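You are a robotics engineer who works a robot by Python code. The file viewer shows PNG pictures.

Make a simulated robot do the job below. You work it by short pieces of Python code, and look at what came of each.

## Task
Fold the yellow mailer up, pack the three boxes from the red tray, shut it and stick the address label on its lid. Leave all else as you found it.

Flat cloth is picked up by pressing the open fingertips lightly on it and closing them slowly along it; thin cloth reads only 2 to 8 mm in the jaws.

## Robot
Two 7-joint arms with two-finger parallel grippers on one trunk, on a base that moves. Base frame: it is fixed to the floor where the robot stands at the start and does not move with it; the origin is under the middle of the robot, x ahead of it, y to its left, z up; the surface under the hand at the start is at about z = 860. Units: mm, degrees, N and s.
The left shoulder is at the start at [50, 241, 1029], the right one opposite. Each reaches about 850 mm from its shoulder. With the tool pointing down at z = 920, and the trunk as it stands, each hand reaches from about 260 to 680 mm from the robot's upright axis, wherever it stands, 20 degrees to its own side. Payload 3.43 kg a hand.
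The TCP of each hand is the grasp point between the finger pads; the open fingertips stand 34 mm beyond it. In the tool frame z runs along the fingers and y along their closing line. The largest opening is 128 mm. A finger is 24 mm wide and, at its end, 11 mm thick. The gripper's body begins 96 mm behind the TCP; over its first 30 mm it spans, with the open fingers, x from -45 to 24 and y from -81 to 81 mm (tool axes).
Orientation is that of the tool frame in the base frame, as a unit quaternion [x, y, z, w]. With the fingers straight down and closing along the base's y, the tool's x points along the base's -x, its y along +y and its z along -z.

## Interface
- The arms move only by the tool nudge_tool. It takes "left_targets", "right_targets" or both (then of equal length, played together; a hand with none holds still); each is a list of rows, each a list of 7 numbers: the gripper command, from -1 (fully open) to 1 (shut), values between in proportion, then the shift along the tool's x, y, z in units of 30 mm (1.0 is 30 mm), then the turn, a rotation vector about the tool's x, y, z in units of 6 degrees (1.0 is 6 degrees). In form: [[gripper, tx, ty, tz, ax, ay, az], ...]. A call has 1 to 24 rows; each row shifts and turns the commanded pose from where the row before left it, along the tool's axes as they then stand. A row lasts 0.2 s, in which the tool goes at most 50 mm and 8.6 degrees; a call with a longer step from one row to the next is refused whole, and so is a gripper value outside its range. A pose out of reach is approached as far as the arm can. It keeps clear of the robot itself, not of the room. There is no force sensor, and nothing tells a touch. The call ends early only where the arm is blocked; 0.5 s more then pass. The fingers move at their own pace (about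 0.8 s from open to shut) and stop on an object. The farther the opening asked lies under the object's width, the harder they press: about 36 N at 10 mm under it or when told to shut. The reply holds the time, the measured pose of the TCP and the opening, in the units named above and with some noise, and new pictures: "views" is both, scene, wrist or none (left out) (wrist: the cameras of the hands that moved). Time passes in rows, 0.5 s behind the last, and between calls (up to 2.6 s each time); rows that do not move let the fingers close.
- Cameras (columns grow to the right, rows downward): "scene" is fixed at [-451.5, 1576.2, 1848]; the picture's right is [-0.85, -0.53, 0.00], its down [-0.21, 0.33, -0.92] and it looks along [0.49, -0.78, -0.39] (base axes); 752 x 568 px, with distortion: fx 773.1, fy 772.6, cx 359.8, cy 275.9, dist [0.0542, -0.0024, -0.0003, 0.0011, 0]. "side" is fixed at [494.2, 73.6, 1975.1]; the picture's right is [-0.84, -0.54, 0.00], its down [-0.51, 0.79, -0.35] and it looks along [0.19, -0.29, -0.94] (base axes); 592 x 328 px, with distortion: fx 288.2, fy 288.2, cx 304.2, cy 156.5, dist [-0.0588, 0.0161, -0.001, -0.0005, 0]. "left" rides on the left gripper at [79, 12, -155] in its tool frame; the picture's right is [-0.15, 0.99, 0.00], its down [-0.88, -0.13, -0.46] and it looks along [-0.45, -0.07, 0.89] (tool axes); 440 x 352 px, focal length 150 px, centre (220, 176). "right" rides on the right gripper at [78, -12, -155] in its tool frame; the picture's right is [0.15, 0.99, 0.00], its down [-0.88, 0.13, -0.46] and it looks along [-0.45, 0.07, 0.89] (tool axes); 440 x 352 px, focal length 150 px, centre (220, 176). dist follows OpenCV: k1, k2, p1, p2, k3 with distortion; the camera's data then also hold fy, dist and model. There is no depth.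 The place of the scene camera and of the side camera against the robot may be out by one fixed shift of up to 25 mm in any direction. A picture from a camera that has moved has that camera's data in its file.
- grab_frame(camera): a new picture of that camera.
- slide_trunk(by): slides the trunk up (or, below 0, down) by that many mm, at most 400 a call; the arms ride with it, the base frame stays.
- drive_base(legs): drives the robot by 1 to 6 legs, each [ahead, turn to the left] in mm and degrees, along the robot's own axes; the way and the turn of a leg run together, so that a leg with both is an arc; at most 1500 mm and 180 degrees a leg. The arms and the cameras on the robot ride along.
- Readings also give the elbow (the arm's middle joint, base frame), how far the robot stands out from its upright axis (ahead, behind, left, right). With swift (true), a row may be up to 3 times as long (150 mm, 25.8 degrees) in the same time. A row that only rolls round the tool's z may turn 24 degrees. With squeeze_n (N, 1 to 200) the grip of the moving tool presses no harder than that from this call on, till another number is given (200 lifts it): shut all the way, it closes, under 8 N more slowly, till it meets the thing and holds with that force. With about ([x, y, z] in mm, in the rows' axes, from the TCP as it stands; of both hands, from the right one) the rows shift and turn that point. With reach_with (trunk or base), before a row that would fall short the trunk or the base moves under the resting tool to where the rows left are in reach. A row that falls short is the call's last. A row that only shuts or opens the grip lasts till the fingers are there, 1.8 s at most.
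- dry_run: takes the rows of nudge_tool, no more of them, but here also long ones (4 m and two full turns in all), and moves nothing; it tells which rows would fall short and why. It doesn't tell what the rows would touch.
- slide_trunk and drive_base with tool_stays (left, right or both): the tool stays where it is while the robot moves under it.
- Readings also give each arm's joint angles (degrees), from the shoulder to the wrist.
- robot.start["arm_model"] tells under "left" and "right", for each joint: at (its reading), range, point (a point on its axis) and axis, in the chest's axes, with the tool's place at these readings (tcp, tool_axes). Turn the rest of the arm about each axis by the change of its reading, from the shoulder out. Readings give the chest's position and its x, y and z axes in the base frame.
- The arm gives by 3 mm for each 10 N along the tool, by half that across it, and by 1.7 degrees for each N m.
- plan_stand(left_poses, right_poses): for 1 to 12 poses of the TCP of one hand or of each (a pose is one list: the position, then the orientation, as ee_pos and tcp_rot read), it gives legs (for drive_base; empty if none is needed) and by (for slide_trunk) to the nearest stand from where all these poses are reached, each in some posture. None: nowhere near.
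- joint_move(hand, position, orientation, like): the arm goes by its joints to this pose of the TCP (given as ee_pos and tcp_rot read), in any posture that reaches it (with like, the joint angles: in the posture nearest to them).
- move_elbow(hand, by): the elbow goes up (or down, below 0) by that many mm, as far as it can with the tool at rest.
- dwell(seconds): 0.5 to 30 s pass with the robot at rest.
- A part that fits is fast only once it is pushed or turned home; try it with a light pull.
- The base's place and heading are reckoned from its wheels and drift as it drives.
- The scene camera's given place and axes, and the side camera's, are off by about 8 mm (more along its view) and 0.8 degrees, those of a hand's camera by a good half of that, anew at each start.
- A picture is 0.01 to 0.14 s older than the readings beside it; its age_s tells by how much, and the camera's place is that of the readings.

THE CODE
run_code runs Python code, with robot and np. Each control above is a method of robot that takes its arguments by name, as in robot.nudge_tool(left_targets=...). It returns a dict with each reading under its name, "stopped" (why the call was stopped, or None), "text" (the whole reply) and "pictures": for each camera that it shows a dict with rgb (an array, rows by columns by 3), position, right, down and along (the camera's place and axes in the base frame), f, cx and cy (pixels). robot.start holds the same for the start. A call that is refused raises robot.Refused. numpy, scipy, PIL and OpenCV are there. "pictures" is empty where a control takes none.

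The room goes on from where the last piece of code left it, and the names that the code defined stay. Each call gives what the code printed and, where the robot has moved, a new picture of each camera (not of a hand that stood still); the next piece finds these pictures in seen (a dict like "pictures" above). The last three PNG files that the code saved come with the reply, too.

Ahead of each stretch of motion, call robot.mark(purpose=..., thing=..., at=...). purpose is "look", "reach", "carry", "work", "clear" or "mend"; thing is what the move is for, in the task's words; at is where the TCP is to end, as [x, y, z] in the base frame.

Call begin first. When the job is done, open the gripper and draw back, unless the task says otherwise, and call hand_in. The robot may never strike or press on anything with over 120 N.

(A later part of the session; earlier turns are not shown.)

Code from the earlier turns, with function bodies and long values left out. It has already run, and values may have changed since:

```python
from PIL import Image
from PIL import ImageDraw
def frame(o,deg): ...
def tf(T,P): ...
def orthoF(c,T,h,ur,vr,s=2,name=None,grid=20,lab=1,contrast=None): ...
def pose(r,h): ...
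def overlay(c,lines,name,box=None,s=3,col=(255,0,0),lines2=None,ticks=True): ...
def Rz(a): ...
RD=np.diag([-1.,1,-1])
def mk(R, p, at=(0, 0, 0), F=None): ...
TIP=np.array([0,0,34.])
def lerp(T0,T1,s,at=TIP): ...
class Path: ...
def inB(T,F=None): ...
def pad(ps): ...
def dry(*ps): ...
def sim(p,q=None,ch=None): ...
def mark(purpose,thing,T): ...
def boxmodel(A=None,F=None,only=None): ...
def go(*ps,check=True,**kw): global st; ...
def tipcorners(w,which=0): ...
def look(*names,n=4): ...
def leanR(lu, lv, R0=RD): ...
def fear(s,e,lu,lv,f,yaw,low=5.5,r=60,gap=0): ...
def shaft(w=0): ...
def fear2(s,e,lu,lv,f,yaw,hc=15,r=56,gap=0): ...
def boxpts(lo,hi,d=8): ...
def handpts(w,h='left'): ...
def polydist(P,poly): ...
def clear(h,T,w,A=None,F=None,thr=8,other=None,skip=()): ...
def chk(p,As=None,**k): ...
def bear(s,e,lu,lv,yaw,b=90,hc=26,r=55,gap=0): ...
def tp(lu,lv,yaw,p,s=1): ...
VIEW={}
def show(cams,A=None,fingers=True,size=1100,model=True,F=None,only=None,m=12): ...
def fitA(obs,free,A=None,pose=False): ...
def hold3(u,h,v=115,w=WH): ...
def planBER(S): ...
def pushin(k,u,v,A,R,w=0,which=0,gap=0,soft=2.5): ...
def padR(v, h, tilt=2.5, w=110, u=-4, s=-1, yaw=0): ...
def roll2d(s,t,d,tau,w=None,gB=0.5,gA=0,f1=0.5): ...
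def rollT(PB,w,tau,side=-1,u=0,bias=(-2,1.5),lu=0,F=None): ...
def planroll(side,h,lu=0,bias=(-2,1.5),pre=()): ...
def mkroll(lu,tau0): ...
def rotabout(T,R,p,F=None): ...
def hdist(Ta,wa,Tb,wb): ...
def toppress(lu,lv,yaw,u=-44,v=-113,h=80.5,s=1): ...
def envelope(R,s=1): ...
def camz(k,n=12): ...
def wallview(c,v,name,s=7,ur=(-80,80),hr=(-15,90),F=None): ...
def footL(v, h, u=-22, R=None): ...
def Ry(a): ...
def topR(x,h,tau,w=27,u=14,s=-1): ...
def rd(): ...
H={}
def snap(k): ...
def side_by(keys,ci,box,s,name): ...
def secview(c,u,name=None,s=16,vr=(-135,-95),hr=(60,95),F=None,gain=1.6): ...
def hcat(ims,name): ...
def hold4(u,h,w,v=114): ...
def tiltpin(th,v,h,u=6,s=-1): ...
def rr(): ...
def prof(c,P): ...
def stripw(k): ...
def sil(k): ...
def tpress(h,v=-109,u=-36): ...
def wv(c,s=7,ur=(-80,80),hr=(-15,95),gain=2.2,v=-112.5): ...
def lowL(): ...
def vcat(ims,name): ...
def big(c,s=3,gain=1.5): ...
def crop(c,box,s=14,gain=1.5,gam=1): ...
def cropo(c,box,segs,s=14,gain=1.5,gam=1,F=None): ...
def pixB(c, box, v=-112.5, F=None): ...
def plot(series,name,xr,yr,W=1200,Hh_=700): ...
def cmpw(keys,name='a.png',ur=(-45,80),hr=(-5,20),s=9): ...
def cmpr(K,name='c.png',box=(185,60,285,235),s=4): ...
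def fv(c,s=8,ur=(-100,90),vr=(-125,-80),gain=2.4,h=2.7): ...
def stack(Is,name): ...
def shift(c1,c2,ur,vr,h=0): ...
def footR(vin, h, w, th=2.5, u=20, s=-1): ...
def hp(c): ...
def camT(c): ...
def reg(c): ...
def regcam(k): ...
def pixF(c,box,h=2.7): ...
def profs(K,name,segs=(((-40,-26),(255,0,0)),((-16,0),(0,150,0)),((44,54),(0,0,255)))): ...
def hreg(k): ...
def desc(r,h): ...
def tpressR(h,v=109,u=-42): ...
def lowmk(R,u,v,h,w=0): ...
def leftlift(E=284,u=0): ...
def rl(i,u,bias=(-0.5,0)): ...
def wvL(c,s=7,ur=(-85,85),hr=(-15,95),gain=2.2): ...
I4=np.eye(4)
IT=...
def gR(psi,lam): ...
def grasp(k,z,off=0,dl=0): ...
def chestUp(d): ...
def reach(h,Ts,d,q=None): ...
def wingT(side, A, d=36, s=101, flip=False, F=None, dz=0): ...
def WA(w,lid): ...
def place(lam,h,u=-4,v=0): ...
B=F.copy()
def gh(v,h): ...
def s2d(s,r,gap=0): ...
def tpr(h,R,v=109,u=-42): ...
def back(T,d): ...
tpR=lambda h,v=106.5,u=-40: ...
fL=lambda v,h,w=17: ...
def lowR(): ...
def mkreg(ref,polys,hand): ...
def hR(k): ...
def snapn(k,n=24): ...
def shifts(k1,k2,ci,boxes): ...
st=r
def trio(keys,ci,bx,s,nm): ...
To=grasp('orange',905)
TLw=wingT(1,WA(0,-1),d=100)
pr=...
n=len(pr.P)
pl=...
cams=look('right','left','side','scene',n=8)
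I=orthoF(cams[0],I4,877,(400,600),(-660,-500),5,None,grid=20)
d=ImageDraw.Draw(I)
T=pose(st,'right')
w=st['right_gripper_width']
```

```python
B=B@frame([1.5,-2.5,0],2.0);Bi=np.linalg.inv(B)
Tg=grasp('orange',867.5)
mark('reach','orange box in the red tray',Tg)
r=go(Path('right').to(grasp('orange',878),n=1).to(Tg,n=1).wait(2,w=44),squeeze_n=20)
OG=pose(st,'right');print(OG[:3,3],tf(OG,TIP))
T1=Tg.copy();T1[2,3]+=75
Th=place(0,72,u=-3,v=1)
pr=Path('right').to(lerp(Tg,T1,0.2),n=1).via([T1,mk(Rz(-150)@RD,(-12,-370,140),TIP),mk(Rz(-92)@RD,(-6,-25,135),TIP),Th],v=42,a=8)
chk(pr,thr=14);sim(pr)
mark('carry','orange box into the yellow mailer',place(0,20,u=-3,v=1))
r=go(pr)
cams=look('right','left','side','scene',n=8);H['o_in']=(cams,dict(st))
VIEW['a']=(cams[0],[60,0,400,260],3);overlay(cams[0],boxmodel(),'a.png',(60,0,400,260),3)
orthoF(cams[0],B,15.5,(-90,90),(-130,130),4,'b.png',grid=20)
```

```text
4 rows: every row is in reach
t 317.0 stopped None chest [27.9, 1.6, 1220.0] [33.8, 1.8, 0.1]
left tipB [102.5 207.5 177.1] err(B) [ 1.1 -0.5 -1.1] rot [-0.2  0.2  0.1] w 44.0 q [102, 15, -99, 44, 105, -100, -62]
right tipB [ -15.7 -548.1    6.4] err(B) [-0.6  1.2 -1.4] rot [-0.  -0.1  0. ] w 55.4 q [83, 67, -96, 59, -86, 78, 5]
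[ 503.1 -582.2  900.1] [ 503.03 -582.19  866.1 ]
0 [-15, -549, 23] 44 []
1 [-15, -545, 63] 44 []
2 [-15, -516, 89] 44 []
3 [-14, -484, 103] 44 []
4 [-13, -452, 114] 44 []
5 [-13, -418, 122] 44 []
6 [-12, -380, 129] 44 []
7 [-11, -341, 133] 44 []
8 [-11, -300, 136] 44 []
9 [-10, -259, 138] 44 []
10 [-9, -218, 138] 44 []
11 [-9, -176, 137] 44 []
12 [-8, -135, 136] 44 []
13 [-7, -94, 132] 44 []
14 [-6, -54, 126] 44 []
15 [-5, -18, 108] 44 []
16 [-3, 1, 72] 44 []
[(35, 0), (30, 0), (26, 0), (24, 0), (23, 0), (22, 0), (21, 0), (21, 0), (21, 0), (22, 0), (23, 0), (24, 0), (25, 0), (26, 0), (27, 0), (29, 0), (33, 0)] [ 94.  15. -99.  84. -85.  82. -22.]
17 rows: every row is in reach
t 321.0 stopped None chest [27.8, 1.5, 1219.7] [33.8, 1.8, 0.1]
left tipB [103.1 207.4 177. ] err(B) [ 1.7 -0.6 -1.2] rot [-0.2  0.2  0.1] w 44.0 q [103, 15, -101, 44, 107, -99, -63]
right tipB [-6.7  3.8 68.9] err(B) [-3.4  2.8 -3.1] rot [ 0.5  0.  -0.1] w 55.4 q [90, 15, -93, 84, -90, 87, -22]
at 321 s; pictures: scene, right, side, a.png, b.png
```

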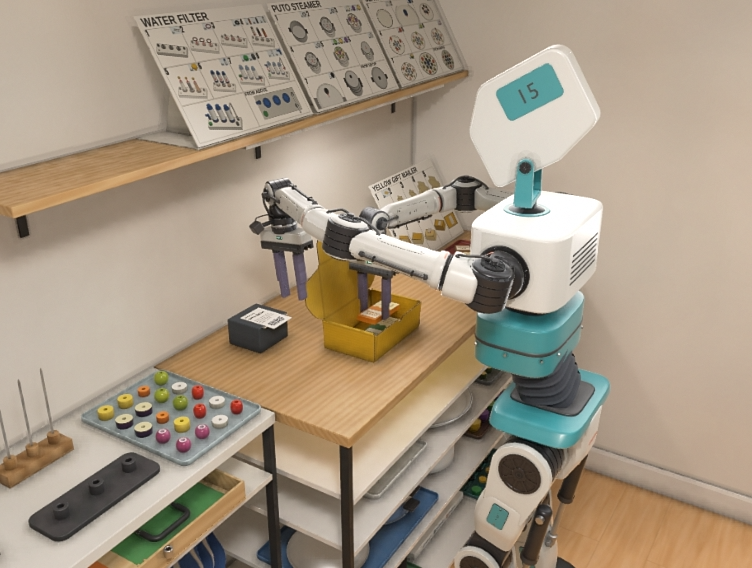

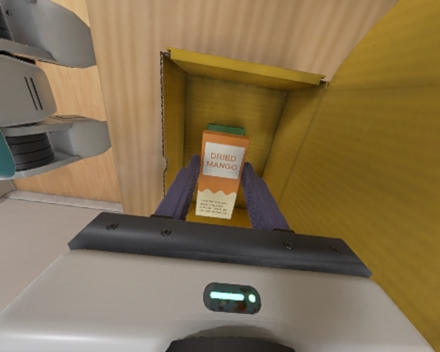

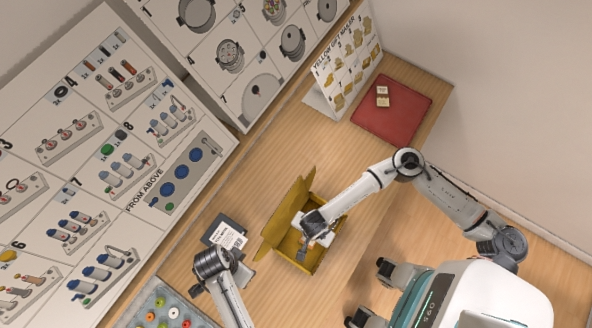

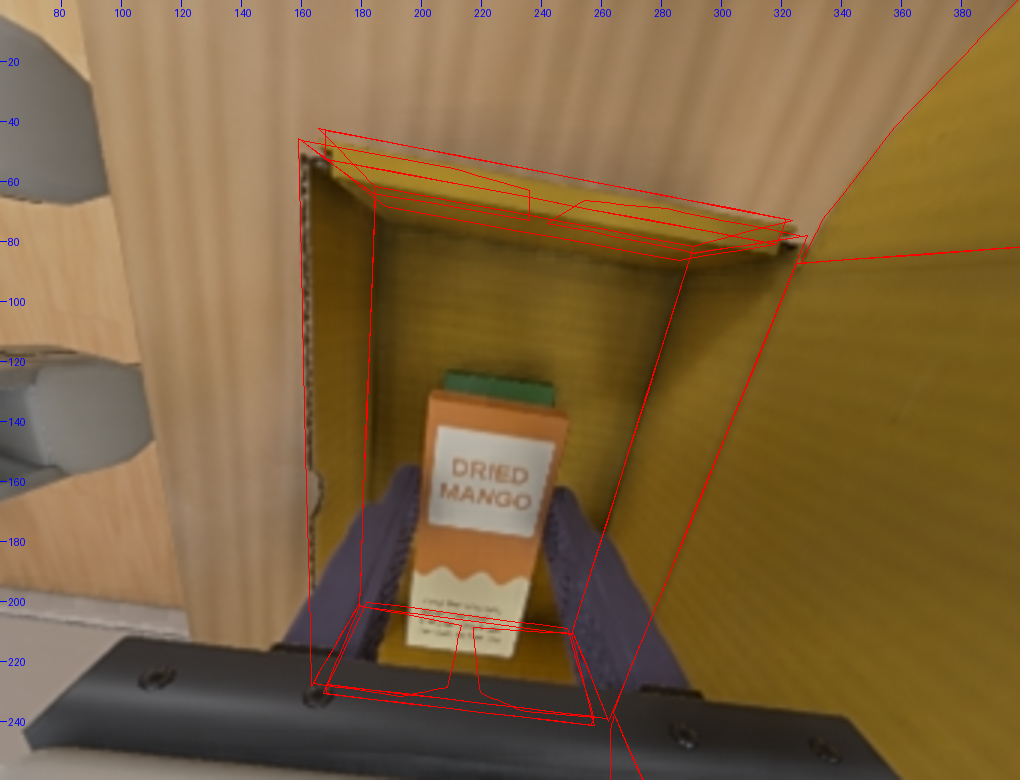

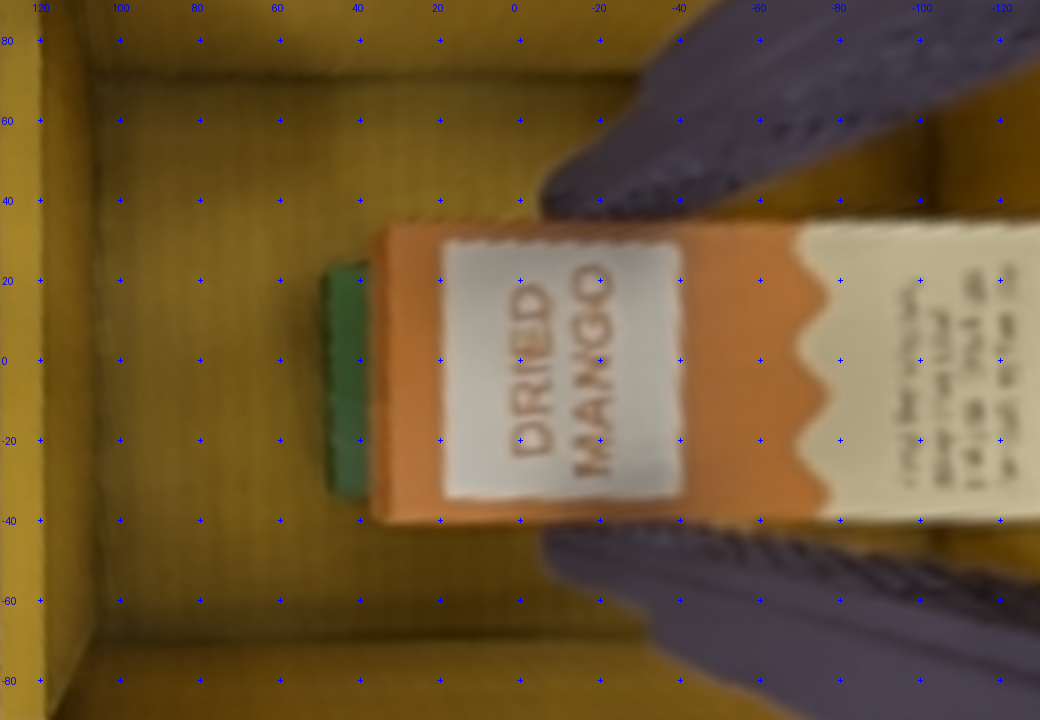

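```python
Tp=place(0,19.5,u=-3,v=-4.5)
mark('carry','orange box into the yellow mailer',Tp)
r=go(Path('right').to(place(0,30,u=-3,v=-4.5),n=1).to(Tp,n=2),check=False);snapn('o_put',8)
IT['brown'].update(c=np.array([566.,-704.]),psi=-59.5,lam=20)
Tb=back(grasp('brown',872,off=8),45)
pr=Path('right').wait(1,w=70).to(place(0,50,u=-3,v=-4.5),w=74,n=1).via([place(0,128,v=-10),mk(gR(-78,7),(-5,-330,140),TIP),back(Tb,55),Tb],w=78,v=44,a=8)
chk(pr,thr=14);sim(pr)
mark('reach','brown box in the red tray',Tb)
r=go(pr)
cams=look('right','left','side','scene',n=8);H['b_hover']=(cams,dict(st))
I=orthoF(cams[0],I4,877,(470,660),(-800,-610),5,None,grid=20);d=ImageDraw.Draw(I)
T=pose(st,'right')@frame([0,0,45],0);w=st['right_gripper_width'];print(tf(T,tipcorners(w)))
for wh in (1,-1):
    C=tf(T,tipcorners(w,wh))[[0,1,3,2,0]];d.line([((-610-y)*5,(660-x)*5) for x,y,z in C],fill=(0,255,255))
I.save('a.png')
orthoF(H['o_put'][0][1],B,30,(-90,90),(-130,130),4,'b.png',grid=20);overlay(cams[2],boxmodel(),'c.png',(240,160,360,290),7)
```

```text
t 322.0 stopped None chest [27.7, -0.5, 1218.5] [33.8, 1.8, 0.1]
left tipB [102.6 207.5 177.4] err(B) [ 1.1 -0.6 -0.8] rot [-0.2  0.2  0.1] w 44.0 q [103, 15, -101, 44, 107, -99, -63]
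right tipB [-4.  -1.8 22.5] err(B) [-1.   3.1  3. ] rot [ 0.  -0.6 -0.3] w 55.4 q [85, 15, -96, 82, -94, 83, -23]
0 [-3, -4, 20] 70 []
1 [-3, -4, 50] 74 []
2 [-4, -10, 91] 74 []
3 [-4, -41, 118] 74 []
4 [-4, -82, 127] 75 []
5 [-4, -125, 131] 75 []
6 [-4, -167, 134] 75 []
7 [-4, -210, 135] 75 []
8 [-4, -253, 136] 76 []
9 [-3, -295, 135] 76 []
10 [-1, -338, 134] 76 []
11 [2, -381, 132] 76 []
12 [5, -423, 129] 77 []
13 [9, -466, 125] 77 []
14 [13, -508, 120] 77 []
15 [17, -551, 114] 77 []
16 [22, -592, 106] 78 []
17 [28, -631, 90] 78 []
18 [35, -650, 55] 78 []
[(33, 0), (31, 0), (27, 0), (25, 0), (24, 0), (24, 0), (23, 0), (23, 0), (23, 0), (22, 0), (23, 0), (23, 0), (24, 0), (26, 0), (29, 0), (32, 0), (36, 0), (42, 0), (42, 0)] [  90.   66. -102.   53.  -98.   67. -130.]
19 rows: every row is in reach
t 327.4 stopped None chest [28.8, -0.1, 1221.5] [33.8, 1.8, 0.1]
left tipB [104.5 207.1 177.3] err(B) [ 3.2 -0.9 -1. ] rot [0.  0.2 0.1] w 44.0 q [103, 15, -101, 44, 107, -99, -63]
right tipB [  33.2 -646.2   53.8] err(B) [-1.6  4.  -0.8] rot [ 0.  -0.3 -0.2] w 78.0 q [87, 66, -97, 54, -101, 68, -129]
[[ 523.27 -728.66  875.57]
 [ 609.25 -677.59  875.4 ]
 [ 511.77 -709.31  867.23]
 [ 597.74 -658.24  867.07]]
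at 327 s; pictures: scene, right, side, a.png, b.png, c.png
```

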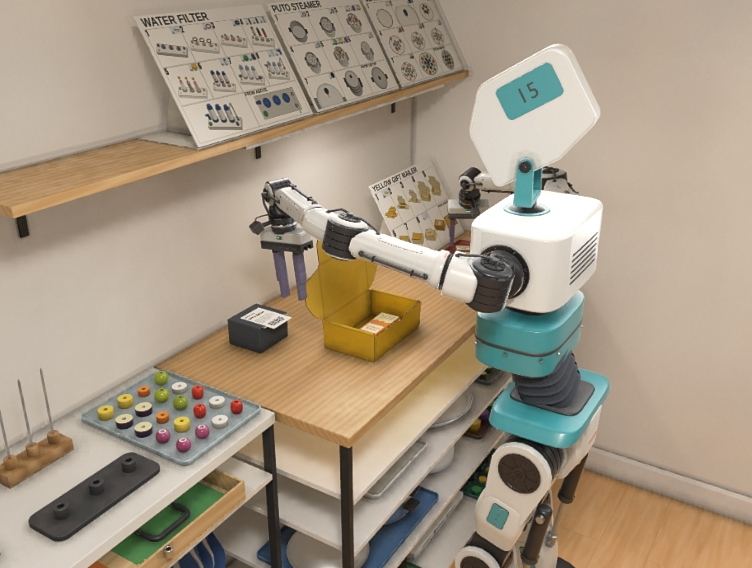

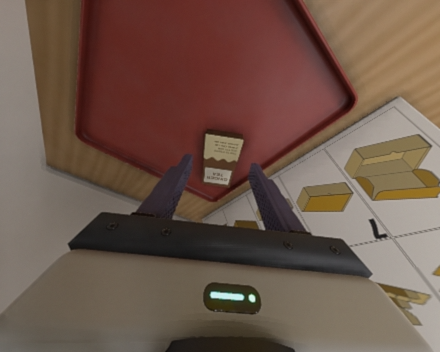

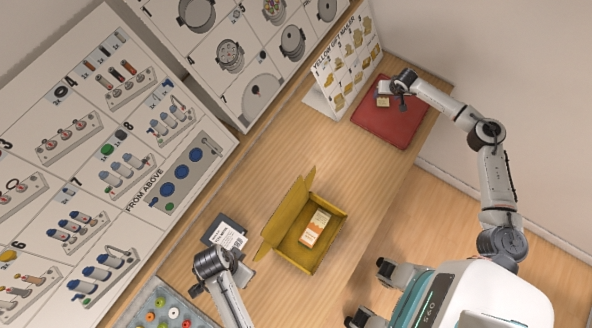

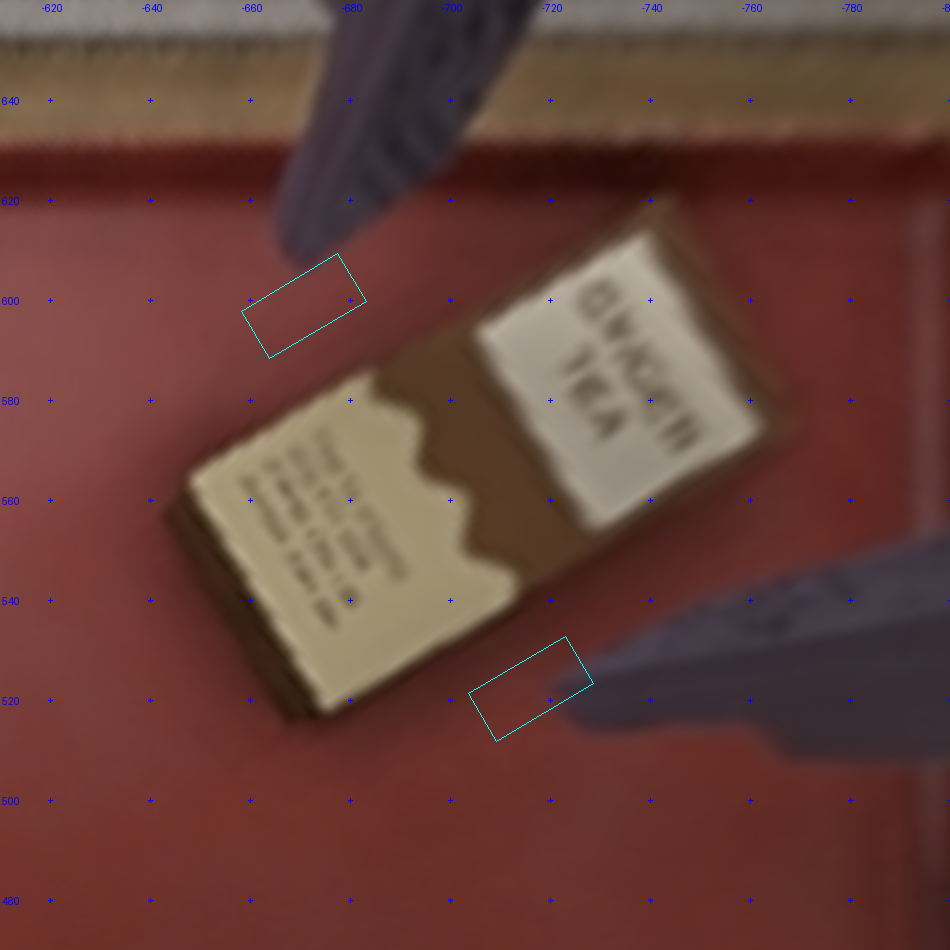

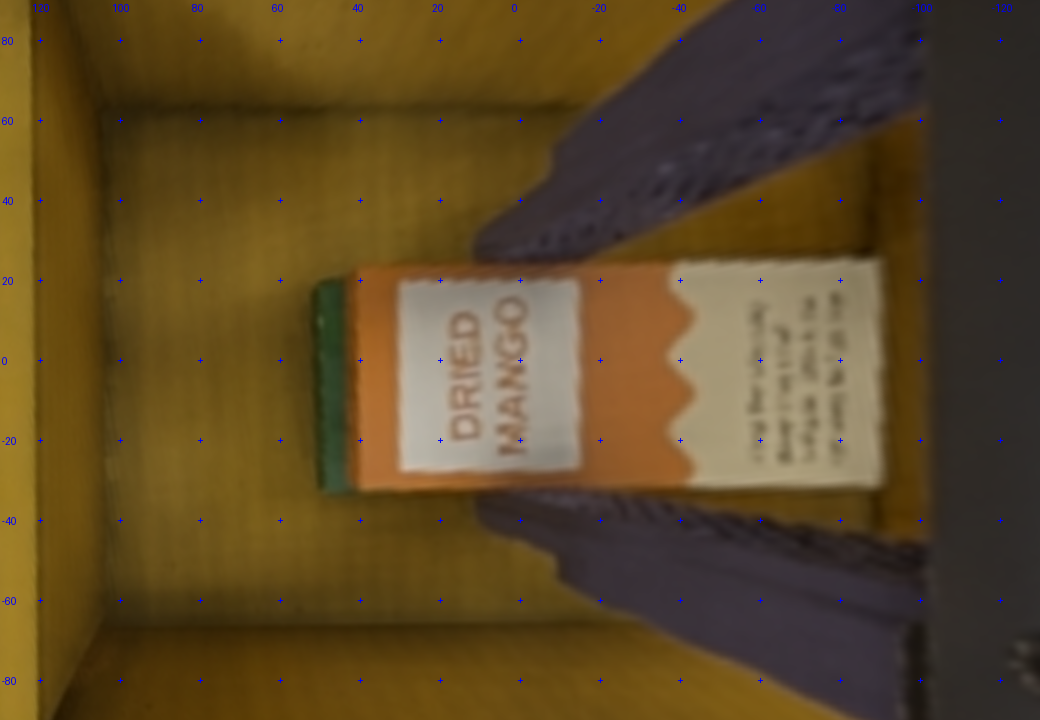

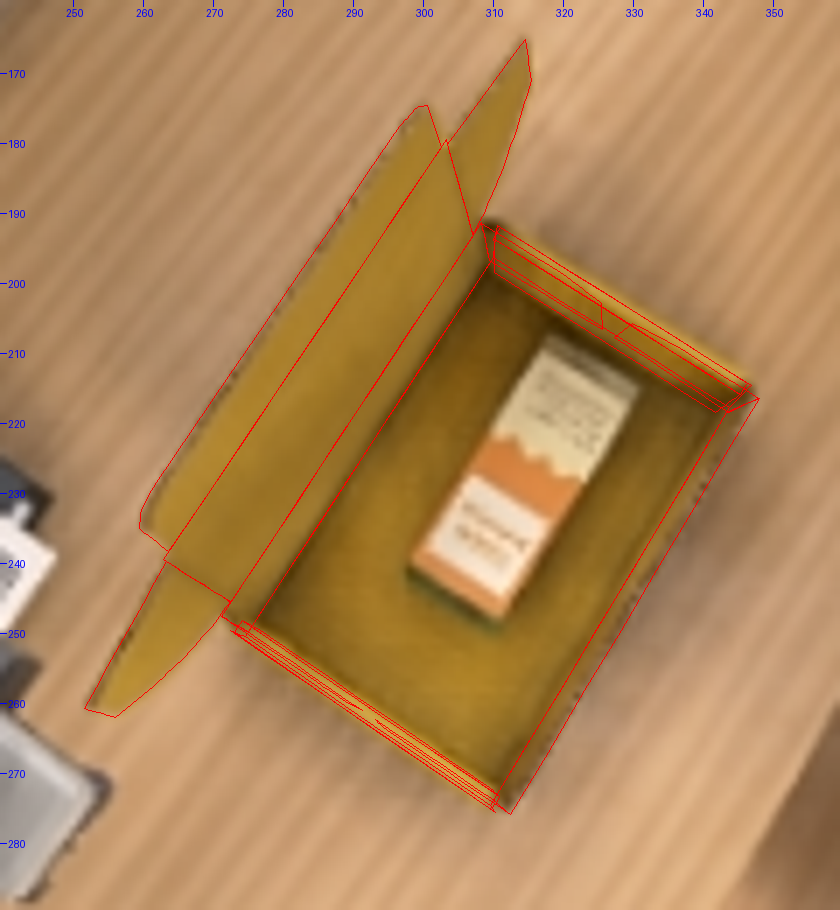

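```python
Tg=grasp('brown',870,off=2)
mark('reach','brown box in the red tray',Tg)
r=go(Path('right').to(back(Tg,12),n=1,w=74).to(Tg,n=1).wait(2,w=42),squeeze_n=20)
BG=pose(st,'right');print(tf(BG,TIP))
T1=back(Tg,20);T1[2,3]+=55
Tp=place(20,41,u=-3,v=-17)
pr=Path('right').to(lerp(Tg,T1,0.2),n=1).via([T1,mk(gR(-78,20),(0,-380,140),TIP),place(20,138,u=-3,v=-35),place(20,56,u=-3,v=-17)],v=42,a=8).to(Tp,n=2)
chk(pr,thr=14);sim(pr)
mark('carry','brown box into the yellow mailer',Tp)
r=go(pr)
cams=look('right','left','side','scene',n=8);H['b_put']=(cams,dict(st))
overlay(cams[0],boxmodel(),'a.png',(60,0,400,260),3)
orthoF(cams[0],B,49,(-90,90),(-130,130),4,'b.png',grid=20)
```

```text
4 rows: every row is in reach
t 329.8 stopped None chest [28.7, -0.2, 1221.5] [33.8, 1.8, 0.1]
left tipB [104.4 207.1 177.3] err(B) [ 3.1 -0.9 -1. ] rot [0.  0.2 0.1] w 44.0 q [103, 15, -101, 44, 107, -99, -63]
right tipB [  44.1 -666.8    8.7] err(B) [-1.4  1.9 -1.6] rot [-0.1 -0.1 -0.2] w 52.3 q [80, 60, -96, 39, -96, 62, -136]
[ 563.7  -700.44  868.37]
0 [45, -667, 25] 42 []
1 [42, -659, 64] 42 []
2 [37, -624, 85] 42 []
3 [31, -585, 98] 42 []
4 [25, -546, 107] 42 []
5 [19, -506, 115] 42 []
6 [14, -466, 122] 42 []
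7 [9, -425, 127] 42 []
8 [6, -384, 132] 42 []
9 [3, -344, 135] 42 []
10 [1, -302, 137] 42 []
11 [-1, -261, 139] 42 []
12 [-1, -220, 139] 42 []
13 [-2, -179, 139] 42 []
14 [-2, -138, 137] 42 []
15 [-2, -97, 132] 42 []
16 [-3, -57, 122] 42 []
17 [-3, -27, 96] 42 []
18 [-3, -17, 56] 42 []
19 [-3, -17, 49] 42 []
20 [-3, -17, 41] 42 []
[(36, 0), (39, 0), (41, 0), (36, 0), (31, 0), (27, 0), (23, 0), (20, 0), (17, 0), (15, 0), (14, 0), (14, 0), (14, 0), (15, 0), (16, 0), (17, 0), (18, 0), (20, 0), (23, 0), (22, 0), (22, 0)] [  95.   -1. -111.   71.  -85.   91.  -21.]
21 rows: every row is in reach
t 334.3 stopped None chest [28.1, -1.0, 1219.3] [33.8, 1.8, 0.1]
left tipB [104.3 207.  177.6] err(B) [ 3.  -1.  -0.7] rot [0.  0.2 0.1] w 44.0 q [103, 15, -101, 44, 107, -99, -63]
right tipB [ -4.  -15.4  38.6] err(B) [-1.2  1.7 -2.4] rot [-0.3 -0.2 -0.1] w 52.3 q [91, 0, -104, 70, -92, 96, -21]
at 334 s; pictures: scene, right, side, a.png, b.png
```

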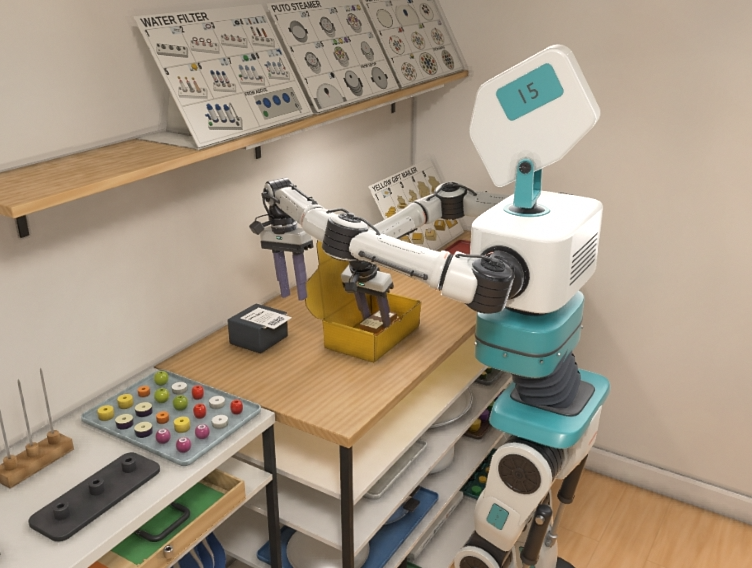

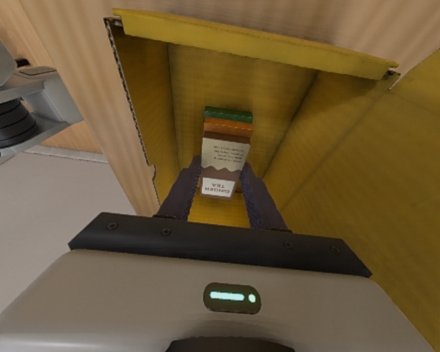

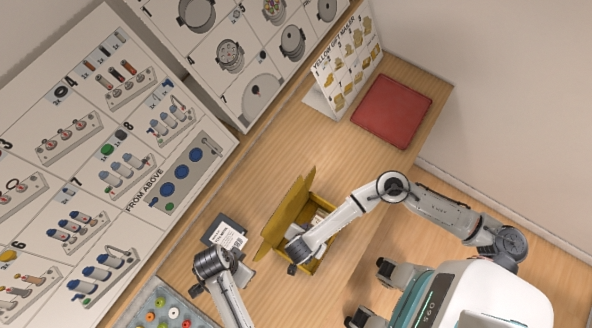

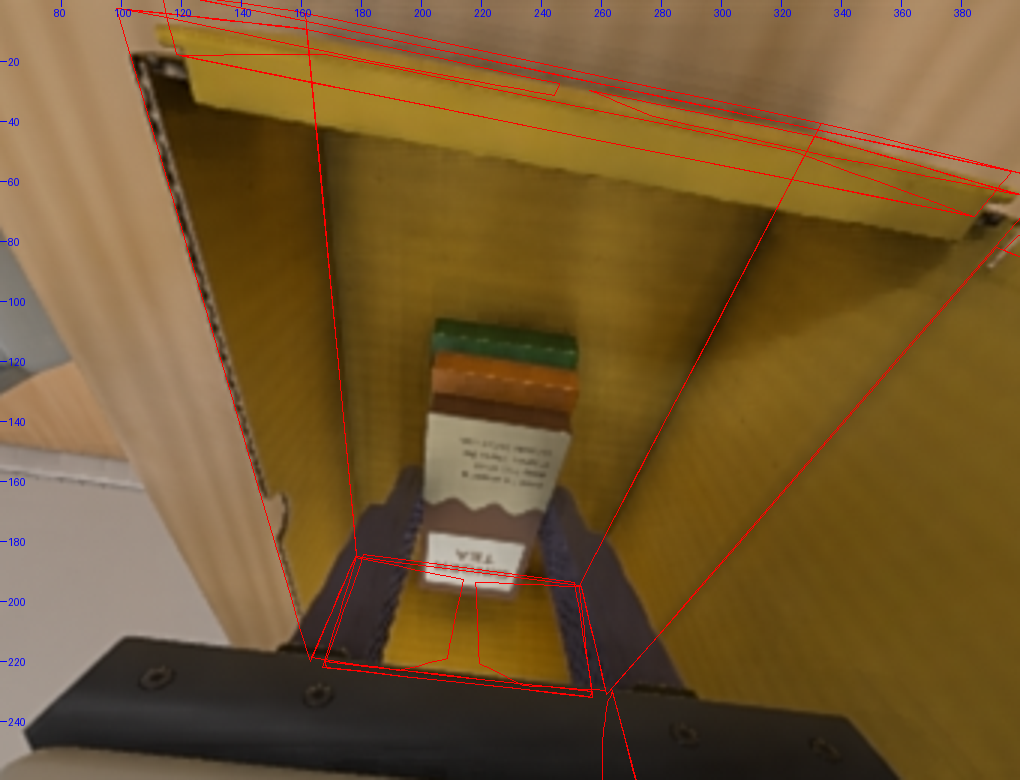

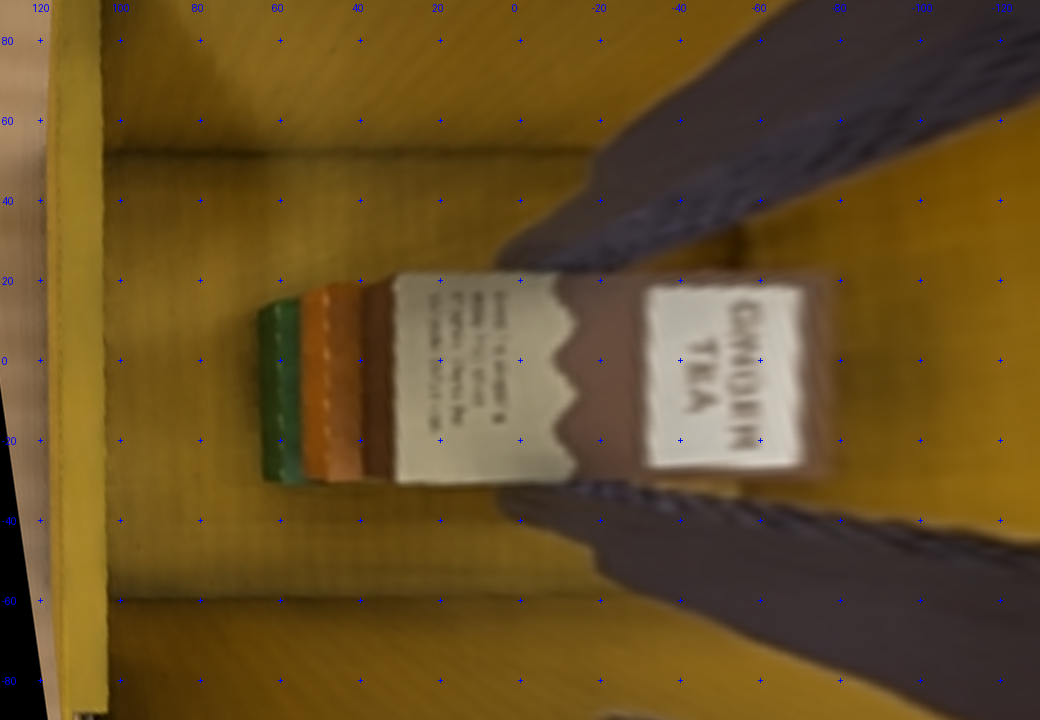

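```python
Tp=place(20,36,u=-3,v=-17)
mark('carry','brown box into the yellow mailer',Tp)
r=go(Path('right').to(Tp,n=2),check=False)
TRw=wingT(-1,WA(0,-1),d=100,flip=True)
pr=Path('right').wait(1,w=68).to(back(Tp,30),w=70,n=1).via([place(16,125,u=-3,v=-12),mk(gR(-90,4),(15,-170,170),TIP),mk(TRw[:3,:3],tf(TRw,TIP)+[-45,-12,0],TIP,I4),TRw],w=44,v=34,a=7)
chk(pr,thr=16);sim(pr)
mark('reach','right wing of the lid of the yellow mailer',TRw)
r=go(pr)
cams=look('left','right','side','scene',n=12);H['wing0']=(cams,dict(st))
show([cams[0],cams[1],cams[2]],m=25)
```

```text
t 335.0 stopped None chest [26.9, -1.4, 1219.4] [33.8, 1.8, 0.1]
left tipB [102.  208.  177.8] err(B) [ 0.6  0.  -0.4] rot [-0.2  0.2  0.1] w 44.0 q [103, 15, -101, 44, 107, -99, -63]
right tipB [ -3.9 -15.2  38.2] err(B) [-1.1  1.9  2.2] rot [-0.2 -0.2  0.1] w 52.3 q [90, 0, -104, 70, -92, 96, -21]
0 [-3, -17, 36] 68 []
1 [-3, -7, 64] 70 []
2 [-3, -11, 96] 67 []
3 [-1, -28, 121] 65 []
4 [2, -56, 136] 62 []
5 [5, -85, 146] 60 []
6 [9, -115, 154] 57 []
7 [14, -145, 162] 54 []
8 [22, -175, 170] 52 []
9 [37, -201, 175] 49 []
10 [64, -215, 178] 47 []
11 [96, -209, 178] 44 []
[(20, 0), (18, 0), (18, 0), (18, 0), (20, 0), (21, 0), (22, 0), (23, 0), (22, 0), (20, 0), (18, 0), (16, 0)] [ 104.   23. -104.   48.  -72.   99.  -66.]
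12 rows: every row is in reach
t 338.8 stopped None chest [27.7, -0.4, 1219.9] [33.8, 1.8, 0.1]
left tipB [102.5 208.6 176.6] err(B) [ 1.1  0.5 -1.7] rot [-0.1  0.2  0.1] w 44.0 q [103, 15, -101, 44, 107, -99, -63]
right tipB [  95.7 -204.3  179. ] err(B) [0.4 4.5 0.7] rot [ 0.4  0.  -0.4] w 44.3 q [99, 23, -91, 48, -82, 104, -65]
at 339 s; pictures: scene, right, side, a.png, b.png, c.png
```

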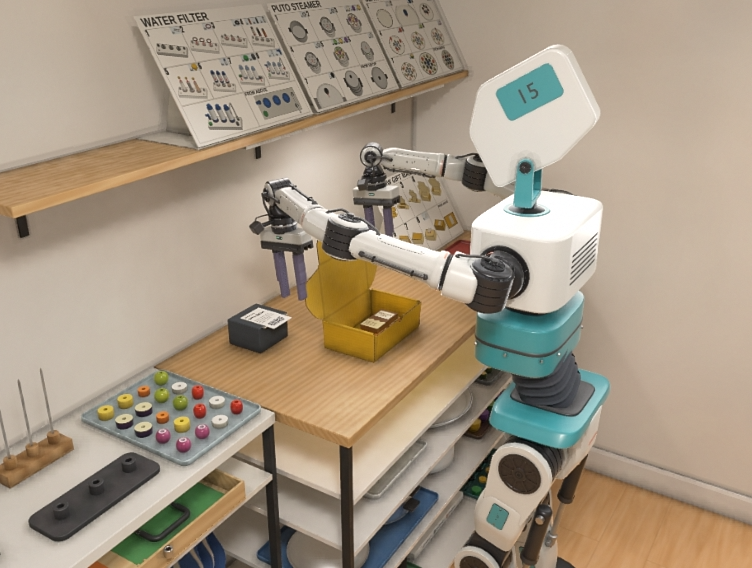

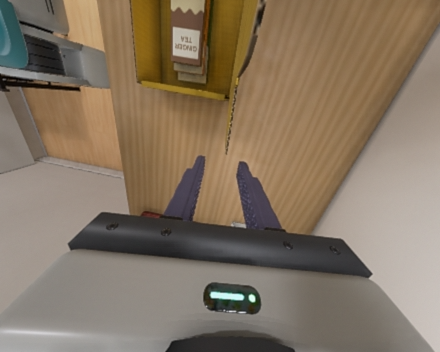

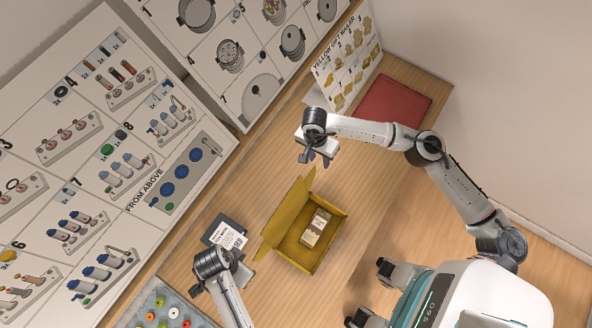

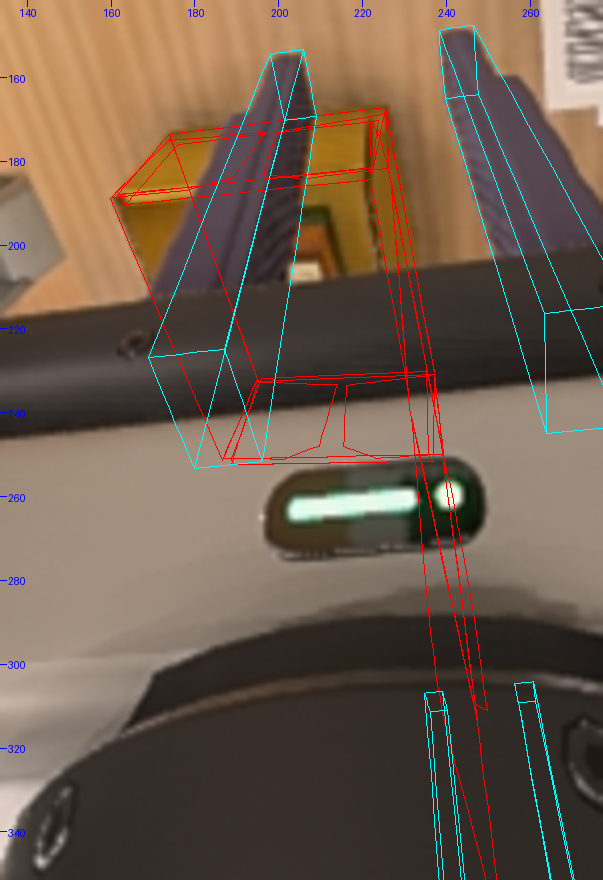

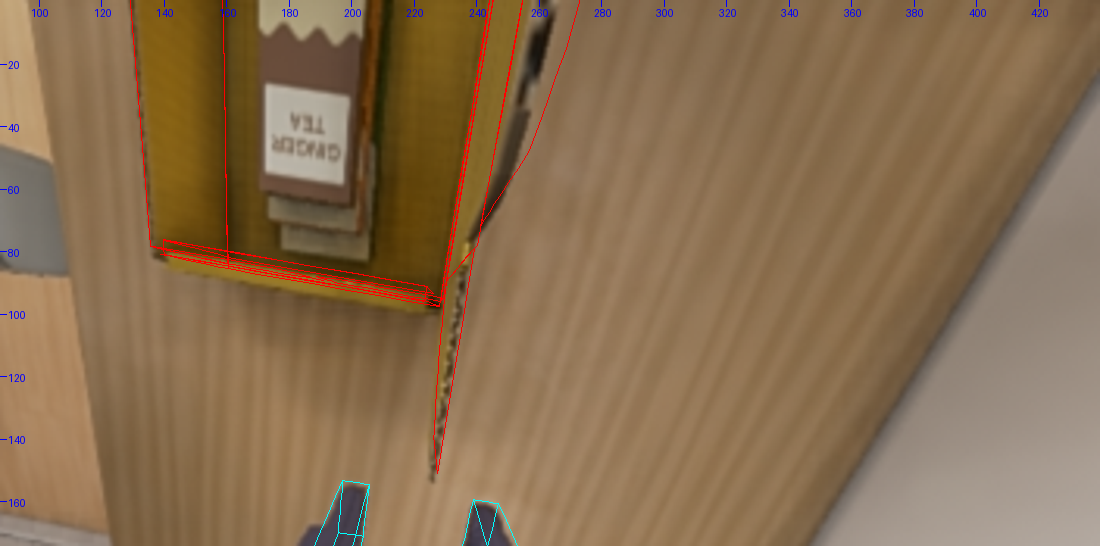

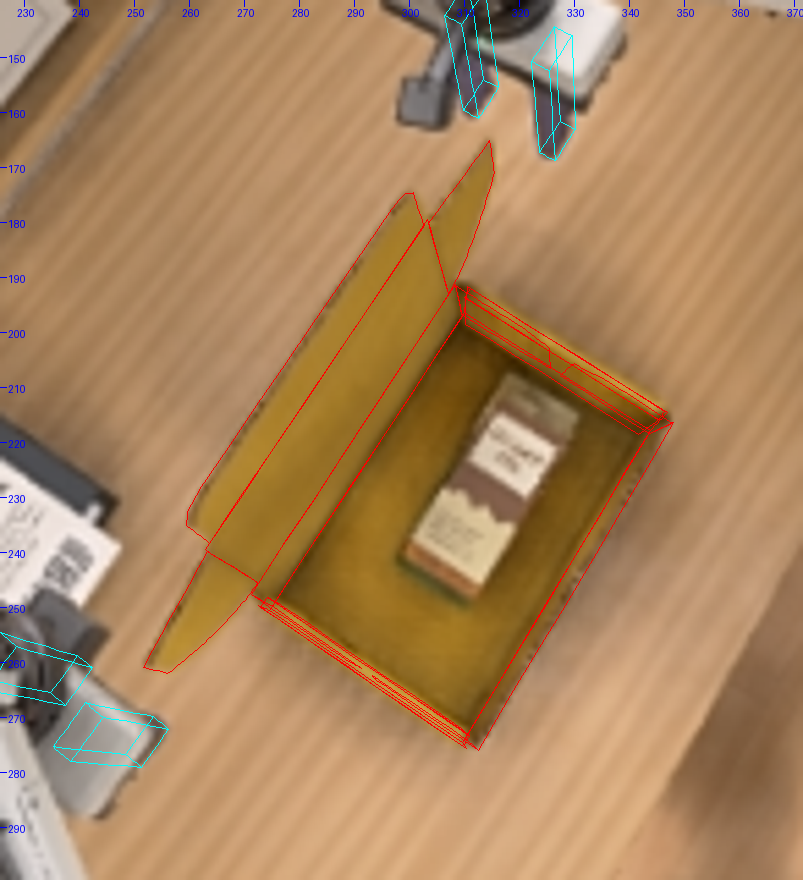

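```python
VIEW['a']=(cams[0],[150,155,240,215],12);overlay(cams[0],boxmodel(),'a.png',(150,155,240,215),12)
VIEW['b']=(cams[1],[125,55,255,165],9);overlay(cams[1],boxmodel(),'b.png',(125,55,255,165),9)
```

```text
at 339 s; pictures: a.png, b.png
```

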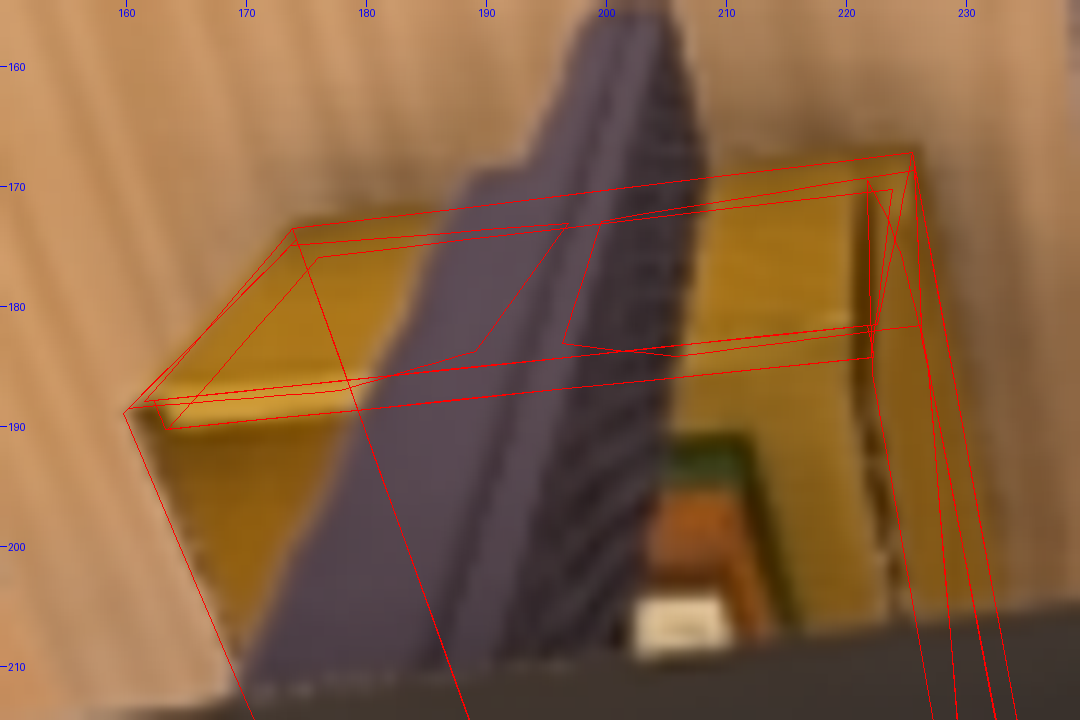

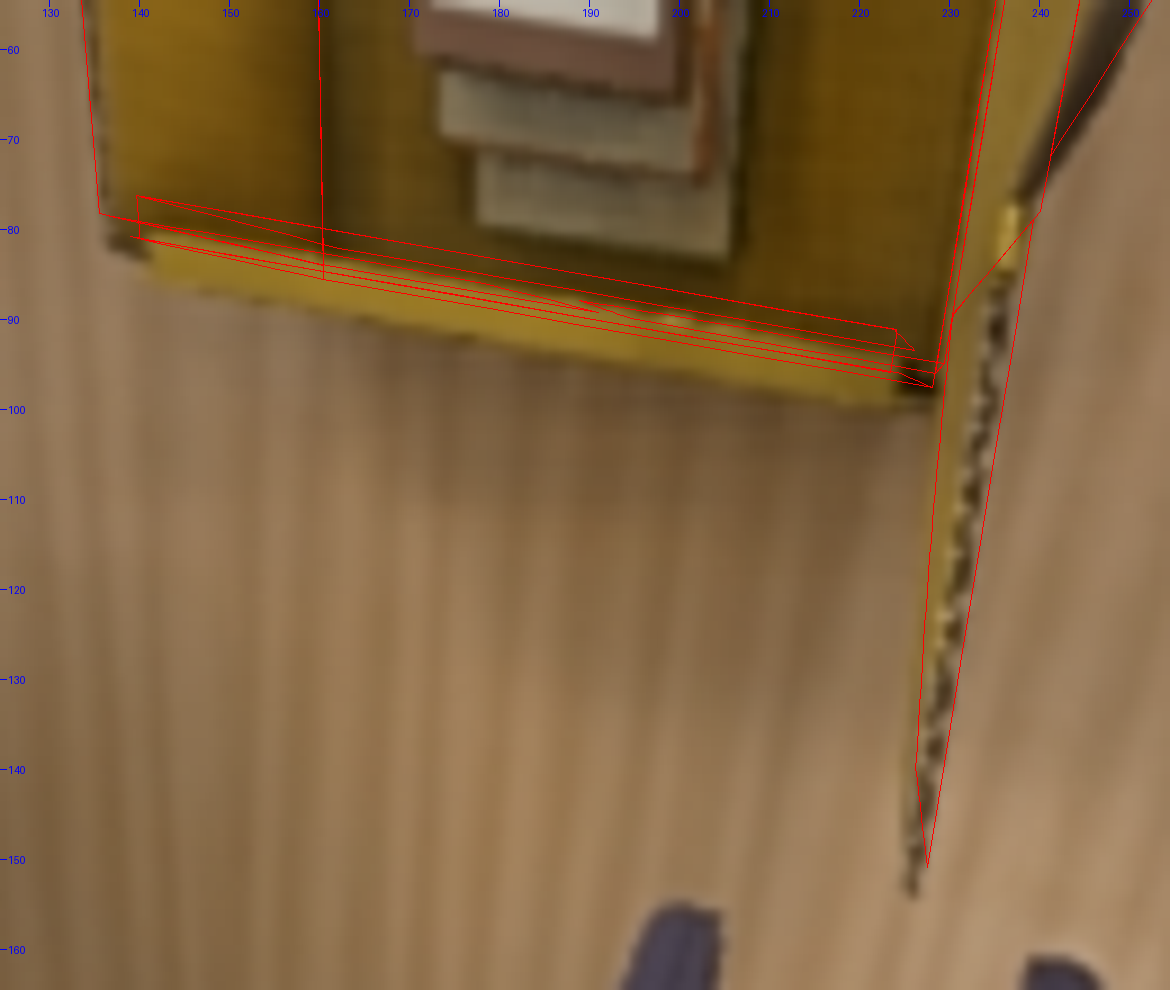

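```python
OFF={'left':np.array([-2.5,0.5,1.]),'right':np.array([-1.5,-6,0.5])}
def wT(h,w,lid,d=36,s=101,du=0):
    side=1 if h=='left' else -1
    return wingT(side,WA(w,lid),d,s,flip=side<0,F=B@frame(OFF[h]+[du,0,0],0))
PP={}
for h in ('left','right'):
    w0=0 if h=='left' else -2
    p=Path(h).to(wT(h,w0,-1),w=30,n=3).wait(2,w=0)
    for w in np.linspace(w0,96,15)[1:]: p.to(wT(h,w,-1),n=1)
    n1=len(p.P)
    for l in np.linspace(-1,61,13)[1:]: p.to(wT(h,96,l),n=1)
    PP[h]=p;sim(p)
for i in range(len(PP['left'].P)):
    w=np.interp(i,[4,n1-1],[0,96]);l=np.interp(i,[n1-1,n1+11],[-1,61]);A=WA(w,l)
    (Tl,wl),(Tr,wr)=PP['left'].P[i],PP['right'].P[i]
    print(i,np.round(tf(inB(Tl),TIP)),clear('left',Tl,max(wl,3),A,other=(Tr,wr),thr=12,skip=('wL',)),'|',clear('right',Tr,max(wr,3),A,other=(Tl,wl),thr=12,skip=('wR',)))
dry(PP['left'],PP['right'])
```

```text
[(16, 0), (16, 0), (16, 0), (16, 0), (16, 0), (17, 0), (17, 0), (17, 0), (18, 0), (18, 0), (18, 0), (19, 0), (19, 0), (19, 0), (19, 0), (19, 0), (20, 0), (20, 0), (20, 0), (25, 0), (30, 0), (34, 0), (37, 0), (39, 0), (32, 0), (26, 0), (21, 0), (17, 0), (13, 0), (11, 0), (10, 0)] [  98.   18. -120.  134.   29.  -96.  132.]
[(12, 0), (13, 0), (14, 0), (14, 0), (15, 0), (16, 0), (16, 0), (17, 0), (18, 0), (18, 0), (19, 0), (19, 0), (20, 0), (20, 0), (21, 0), (21, 0), (21, 0), (22, 0), (22, 0), (28, 0), (33, 0), (37, 0), (37, 0), (34, 0), (27, 0), (20, 0), (14, 0), (10, 0), (6, 0), (3, 0), (1, 0)] [  96.   38. -122.  142. -163.   90.  122.]
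0 [ 99. 187. 179.] [] | []
1 [ 96. 166. 179.] [] | []
2 [ 93. 145. 179.] [] | []
3 [ 93. 145. 179.] [] | []
4 [ 93. 145. 179.] [] | []
5 [ 89. 145. 180.] [] | []
6 [ 85. 144. 180.] [] | []
7 [ 80. 143. 181.] [] | []
8 [ 77. 141. 181.] [] | []
9 [ 73. 139. 182.] [] | []
10 [ 70. 136. 182.] [] | []
11 [ 66. 133. 182.] [] | []
12 [ 64. 130. 183.] [] | []
13 [ 62. 126. 183.] ['body-tuck 11'] | []
14 [ 60. 122. 183.] ['body-tuck 10'] | []
15 [ 58. 118. 183.] ['body-tuck 10'] | []
16 [ 58. 114. 183.] ['body-tuck 10'] | []
17 [ 57. 110. 183.] ['body-tuck 10'] | []
18 [ 57. 106. 183.] ['body-tuck 10'] | ['body-tuck 12']
19 [ 48. 106. 181.] ['body-tuck 10'] | ['body-tuck 12']
20 [ 39. 106. 177.] ['body-tuck 11'] | ['body-tuck 12']
21 [ 30. 106. 173.] ['body-tuck 11'] | ['body-tuck 12']
22 [ 22. 106. 168.] ['body-tuck 11'] | ['body-tuck 12']
23 [ 14. 106. 163.] ['body-tuck 11'] | ['body-tuck 12']
24 [  7. 106. 156.] ['body-tuck 12'] | ['body-tuck 12']
25 [  0. 106. 149.] ['body-tuck 12'] | []
26 [ -6. 106. 142.] ['body-tuck 12'] | []
27 [-11. 106. 134.] [] | []
28 [-15. 106. 125.] [] | []
29 [-19. 106. 116.] [] | []
30 [-22. 106. 107.] [] | []
31 rows: every row is in reach
at 339 s; pictures: scene, side
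```

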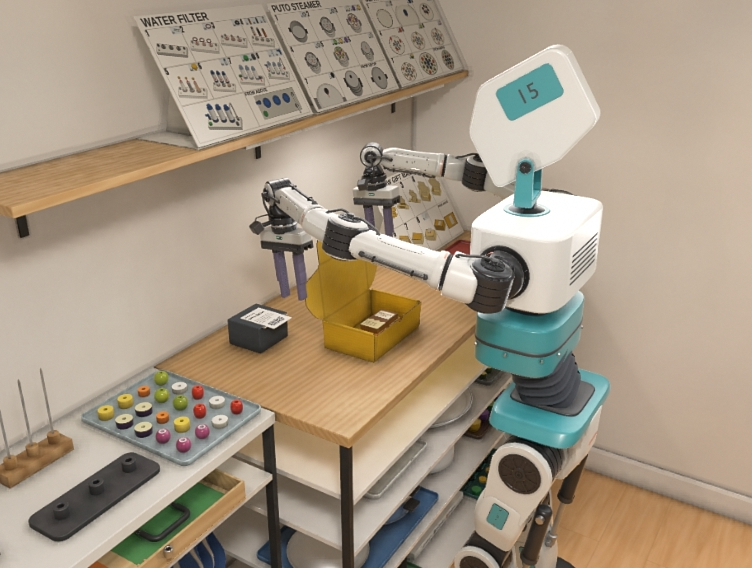

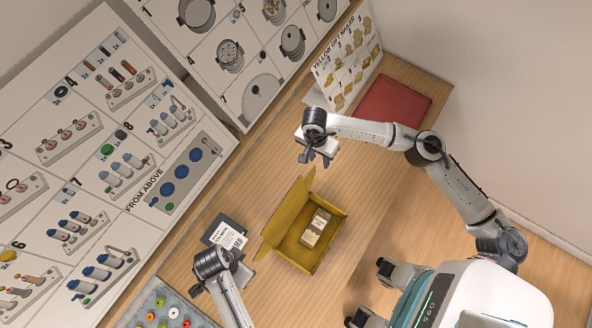

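```python
ps=[Path(h).to(wT(h,0 if h=='left' else -2,-1),w=26,n=3).wait(1,w=0) for h in ('left','right')]
mark('reach','wings of the lid of the yellow mailer',ps[1].P[-1][0])
r=go(*ps,squeeze_n=200)
cams=look('left','right','side','scene',n=8);H['wing1']=(cams,dict(st))
overlay(cams[0],boxmodel(),'a.png',(130,120,290,230),6);overlay(cams[1],boxmodel(),'b.png',(125,60,290,225),6)
```

```text
4 rows: every row is in reach
t 341.2 stopped None chest [27.9, -0.4, 1219.9] [33.8, 1.8, 0.1]
left tipB [ 93.8 144.5 178. ] err(B) [ 0.8 -1.  -1.3] rot [0.  0.3 0.1] w 1.7 q [102, 8, -99, 42, 107, -100, -55]
right tipB [  93.3 -146.   178.5] err(B) [-2.1  4.9 -0.1] rot [-0.1 -0.3 -0. ] w 1.8 q [99, 18, -91, 48, -82, 103, -61]
at 341 s; pictures: scene, right, left, side, a.png, b.png
```

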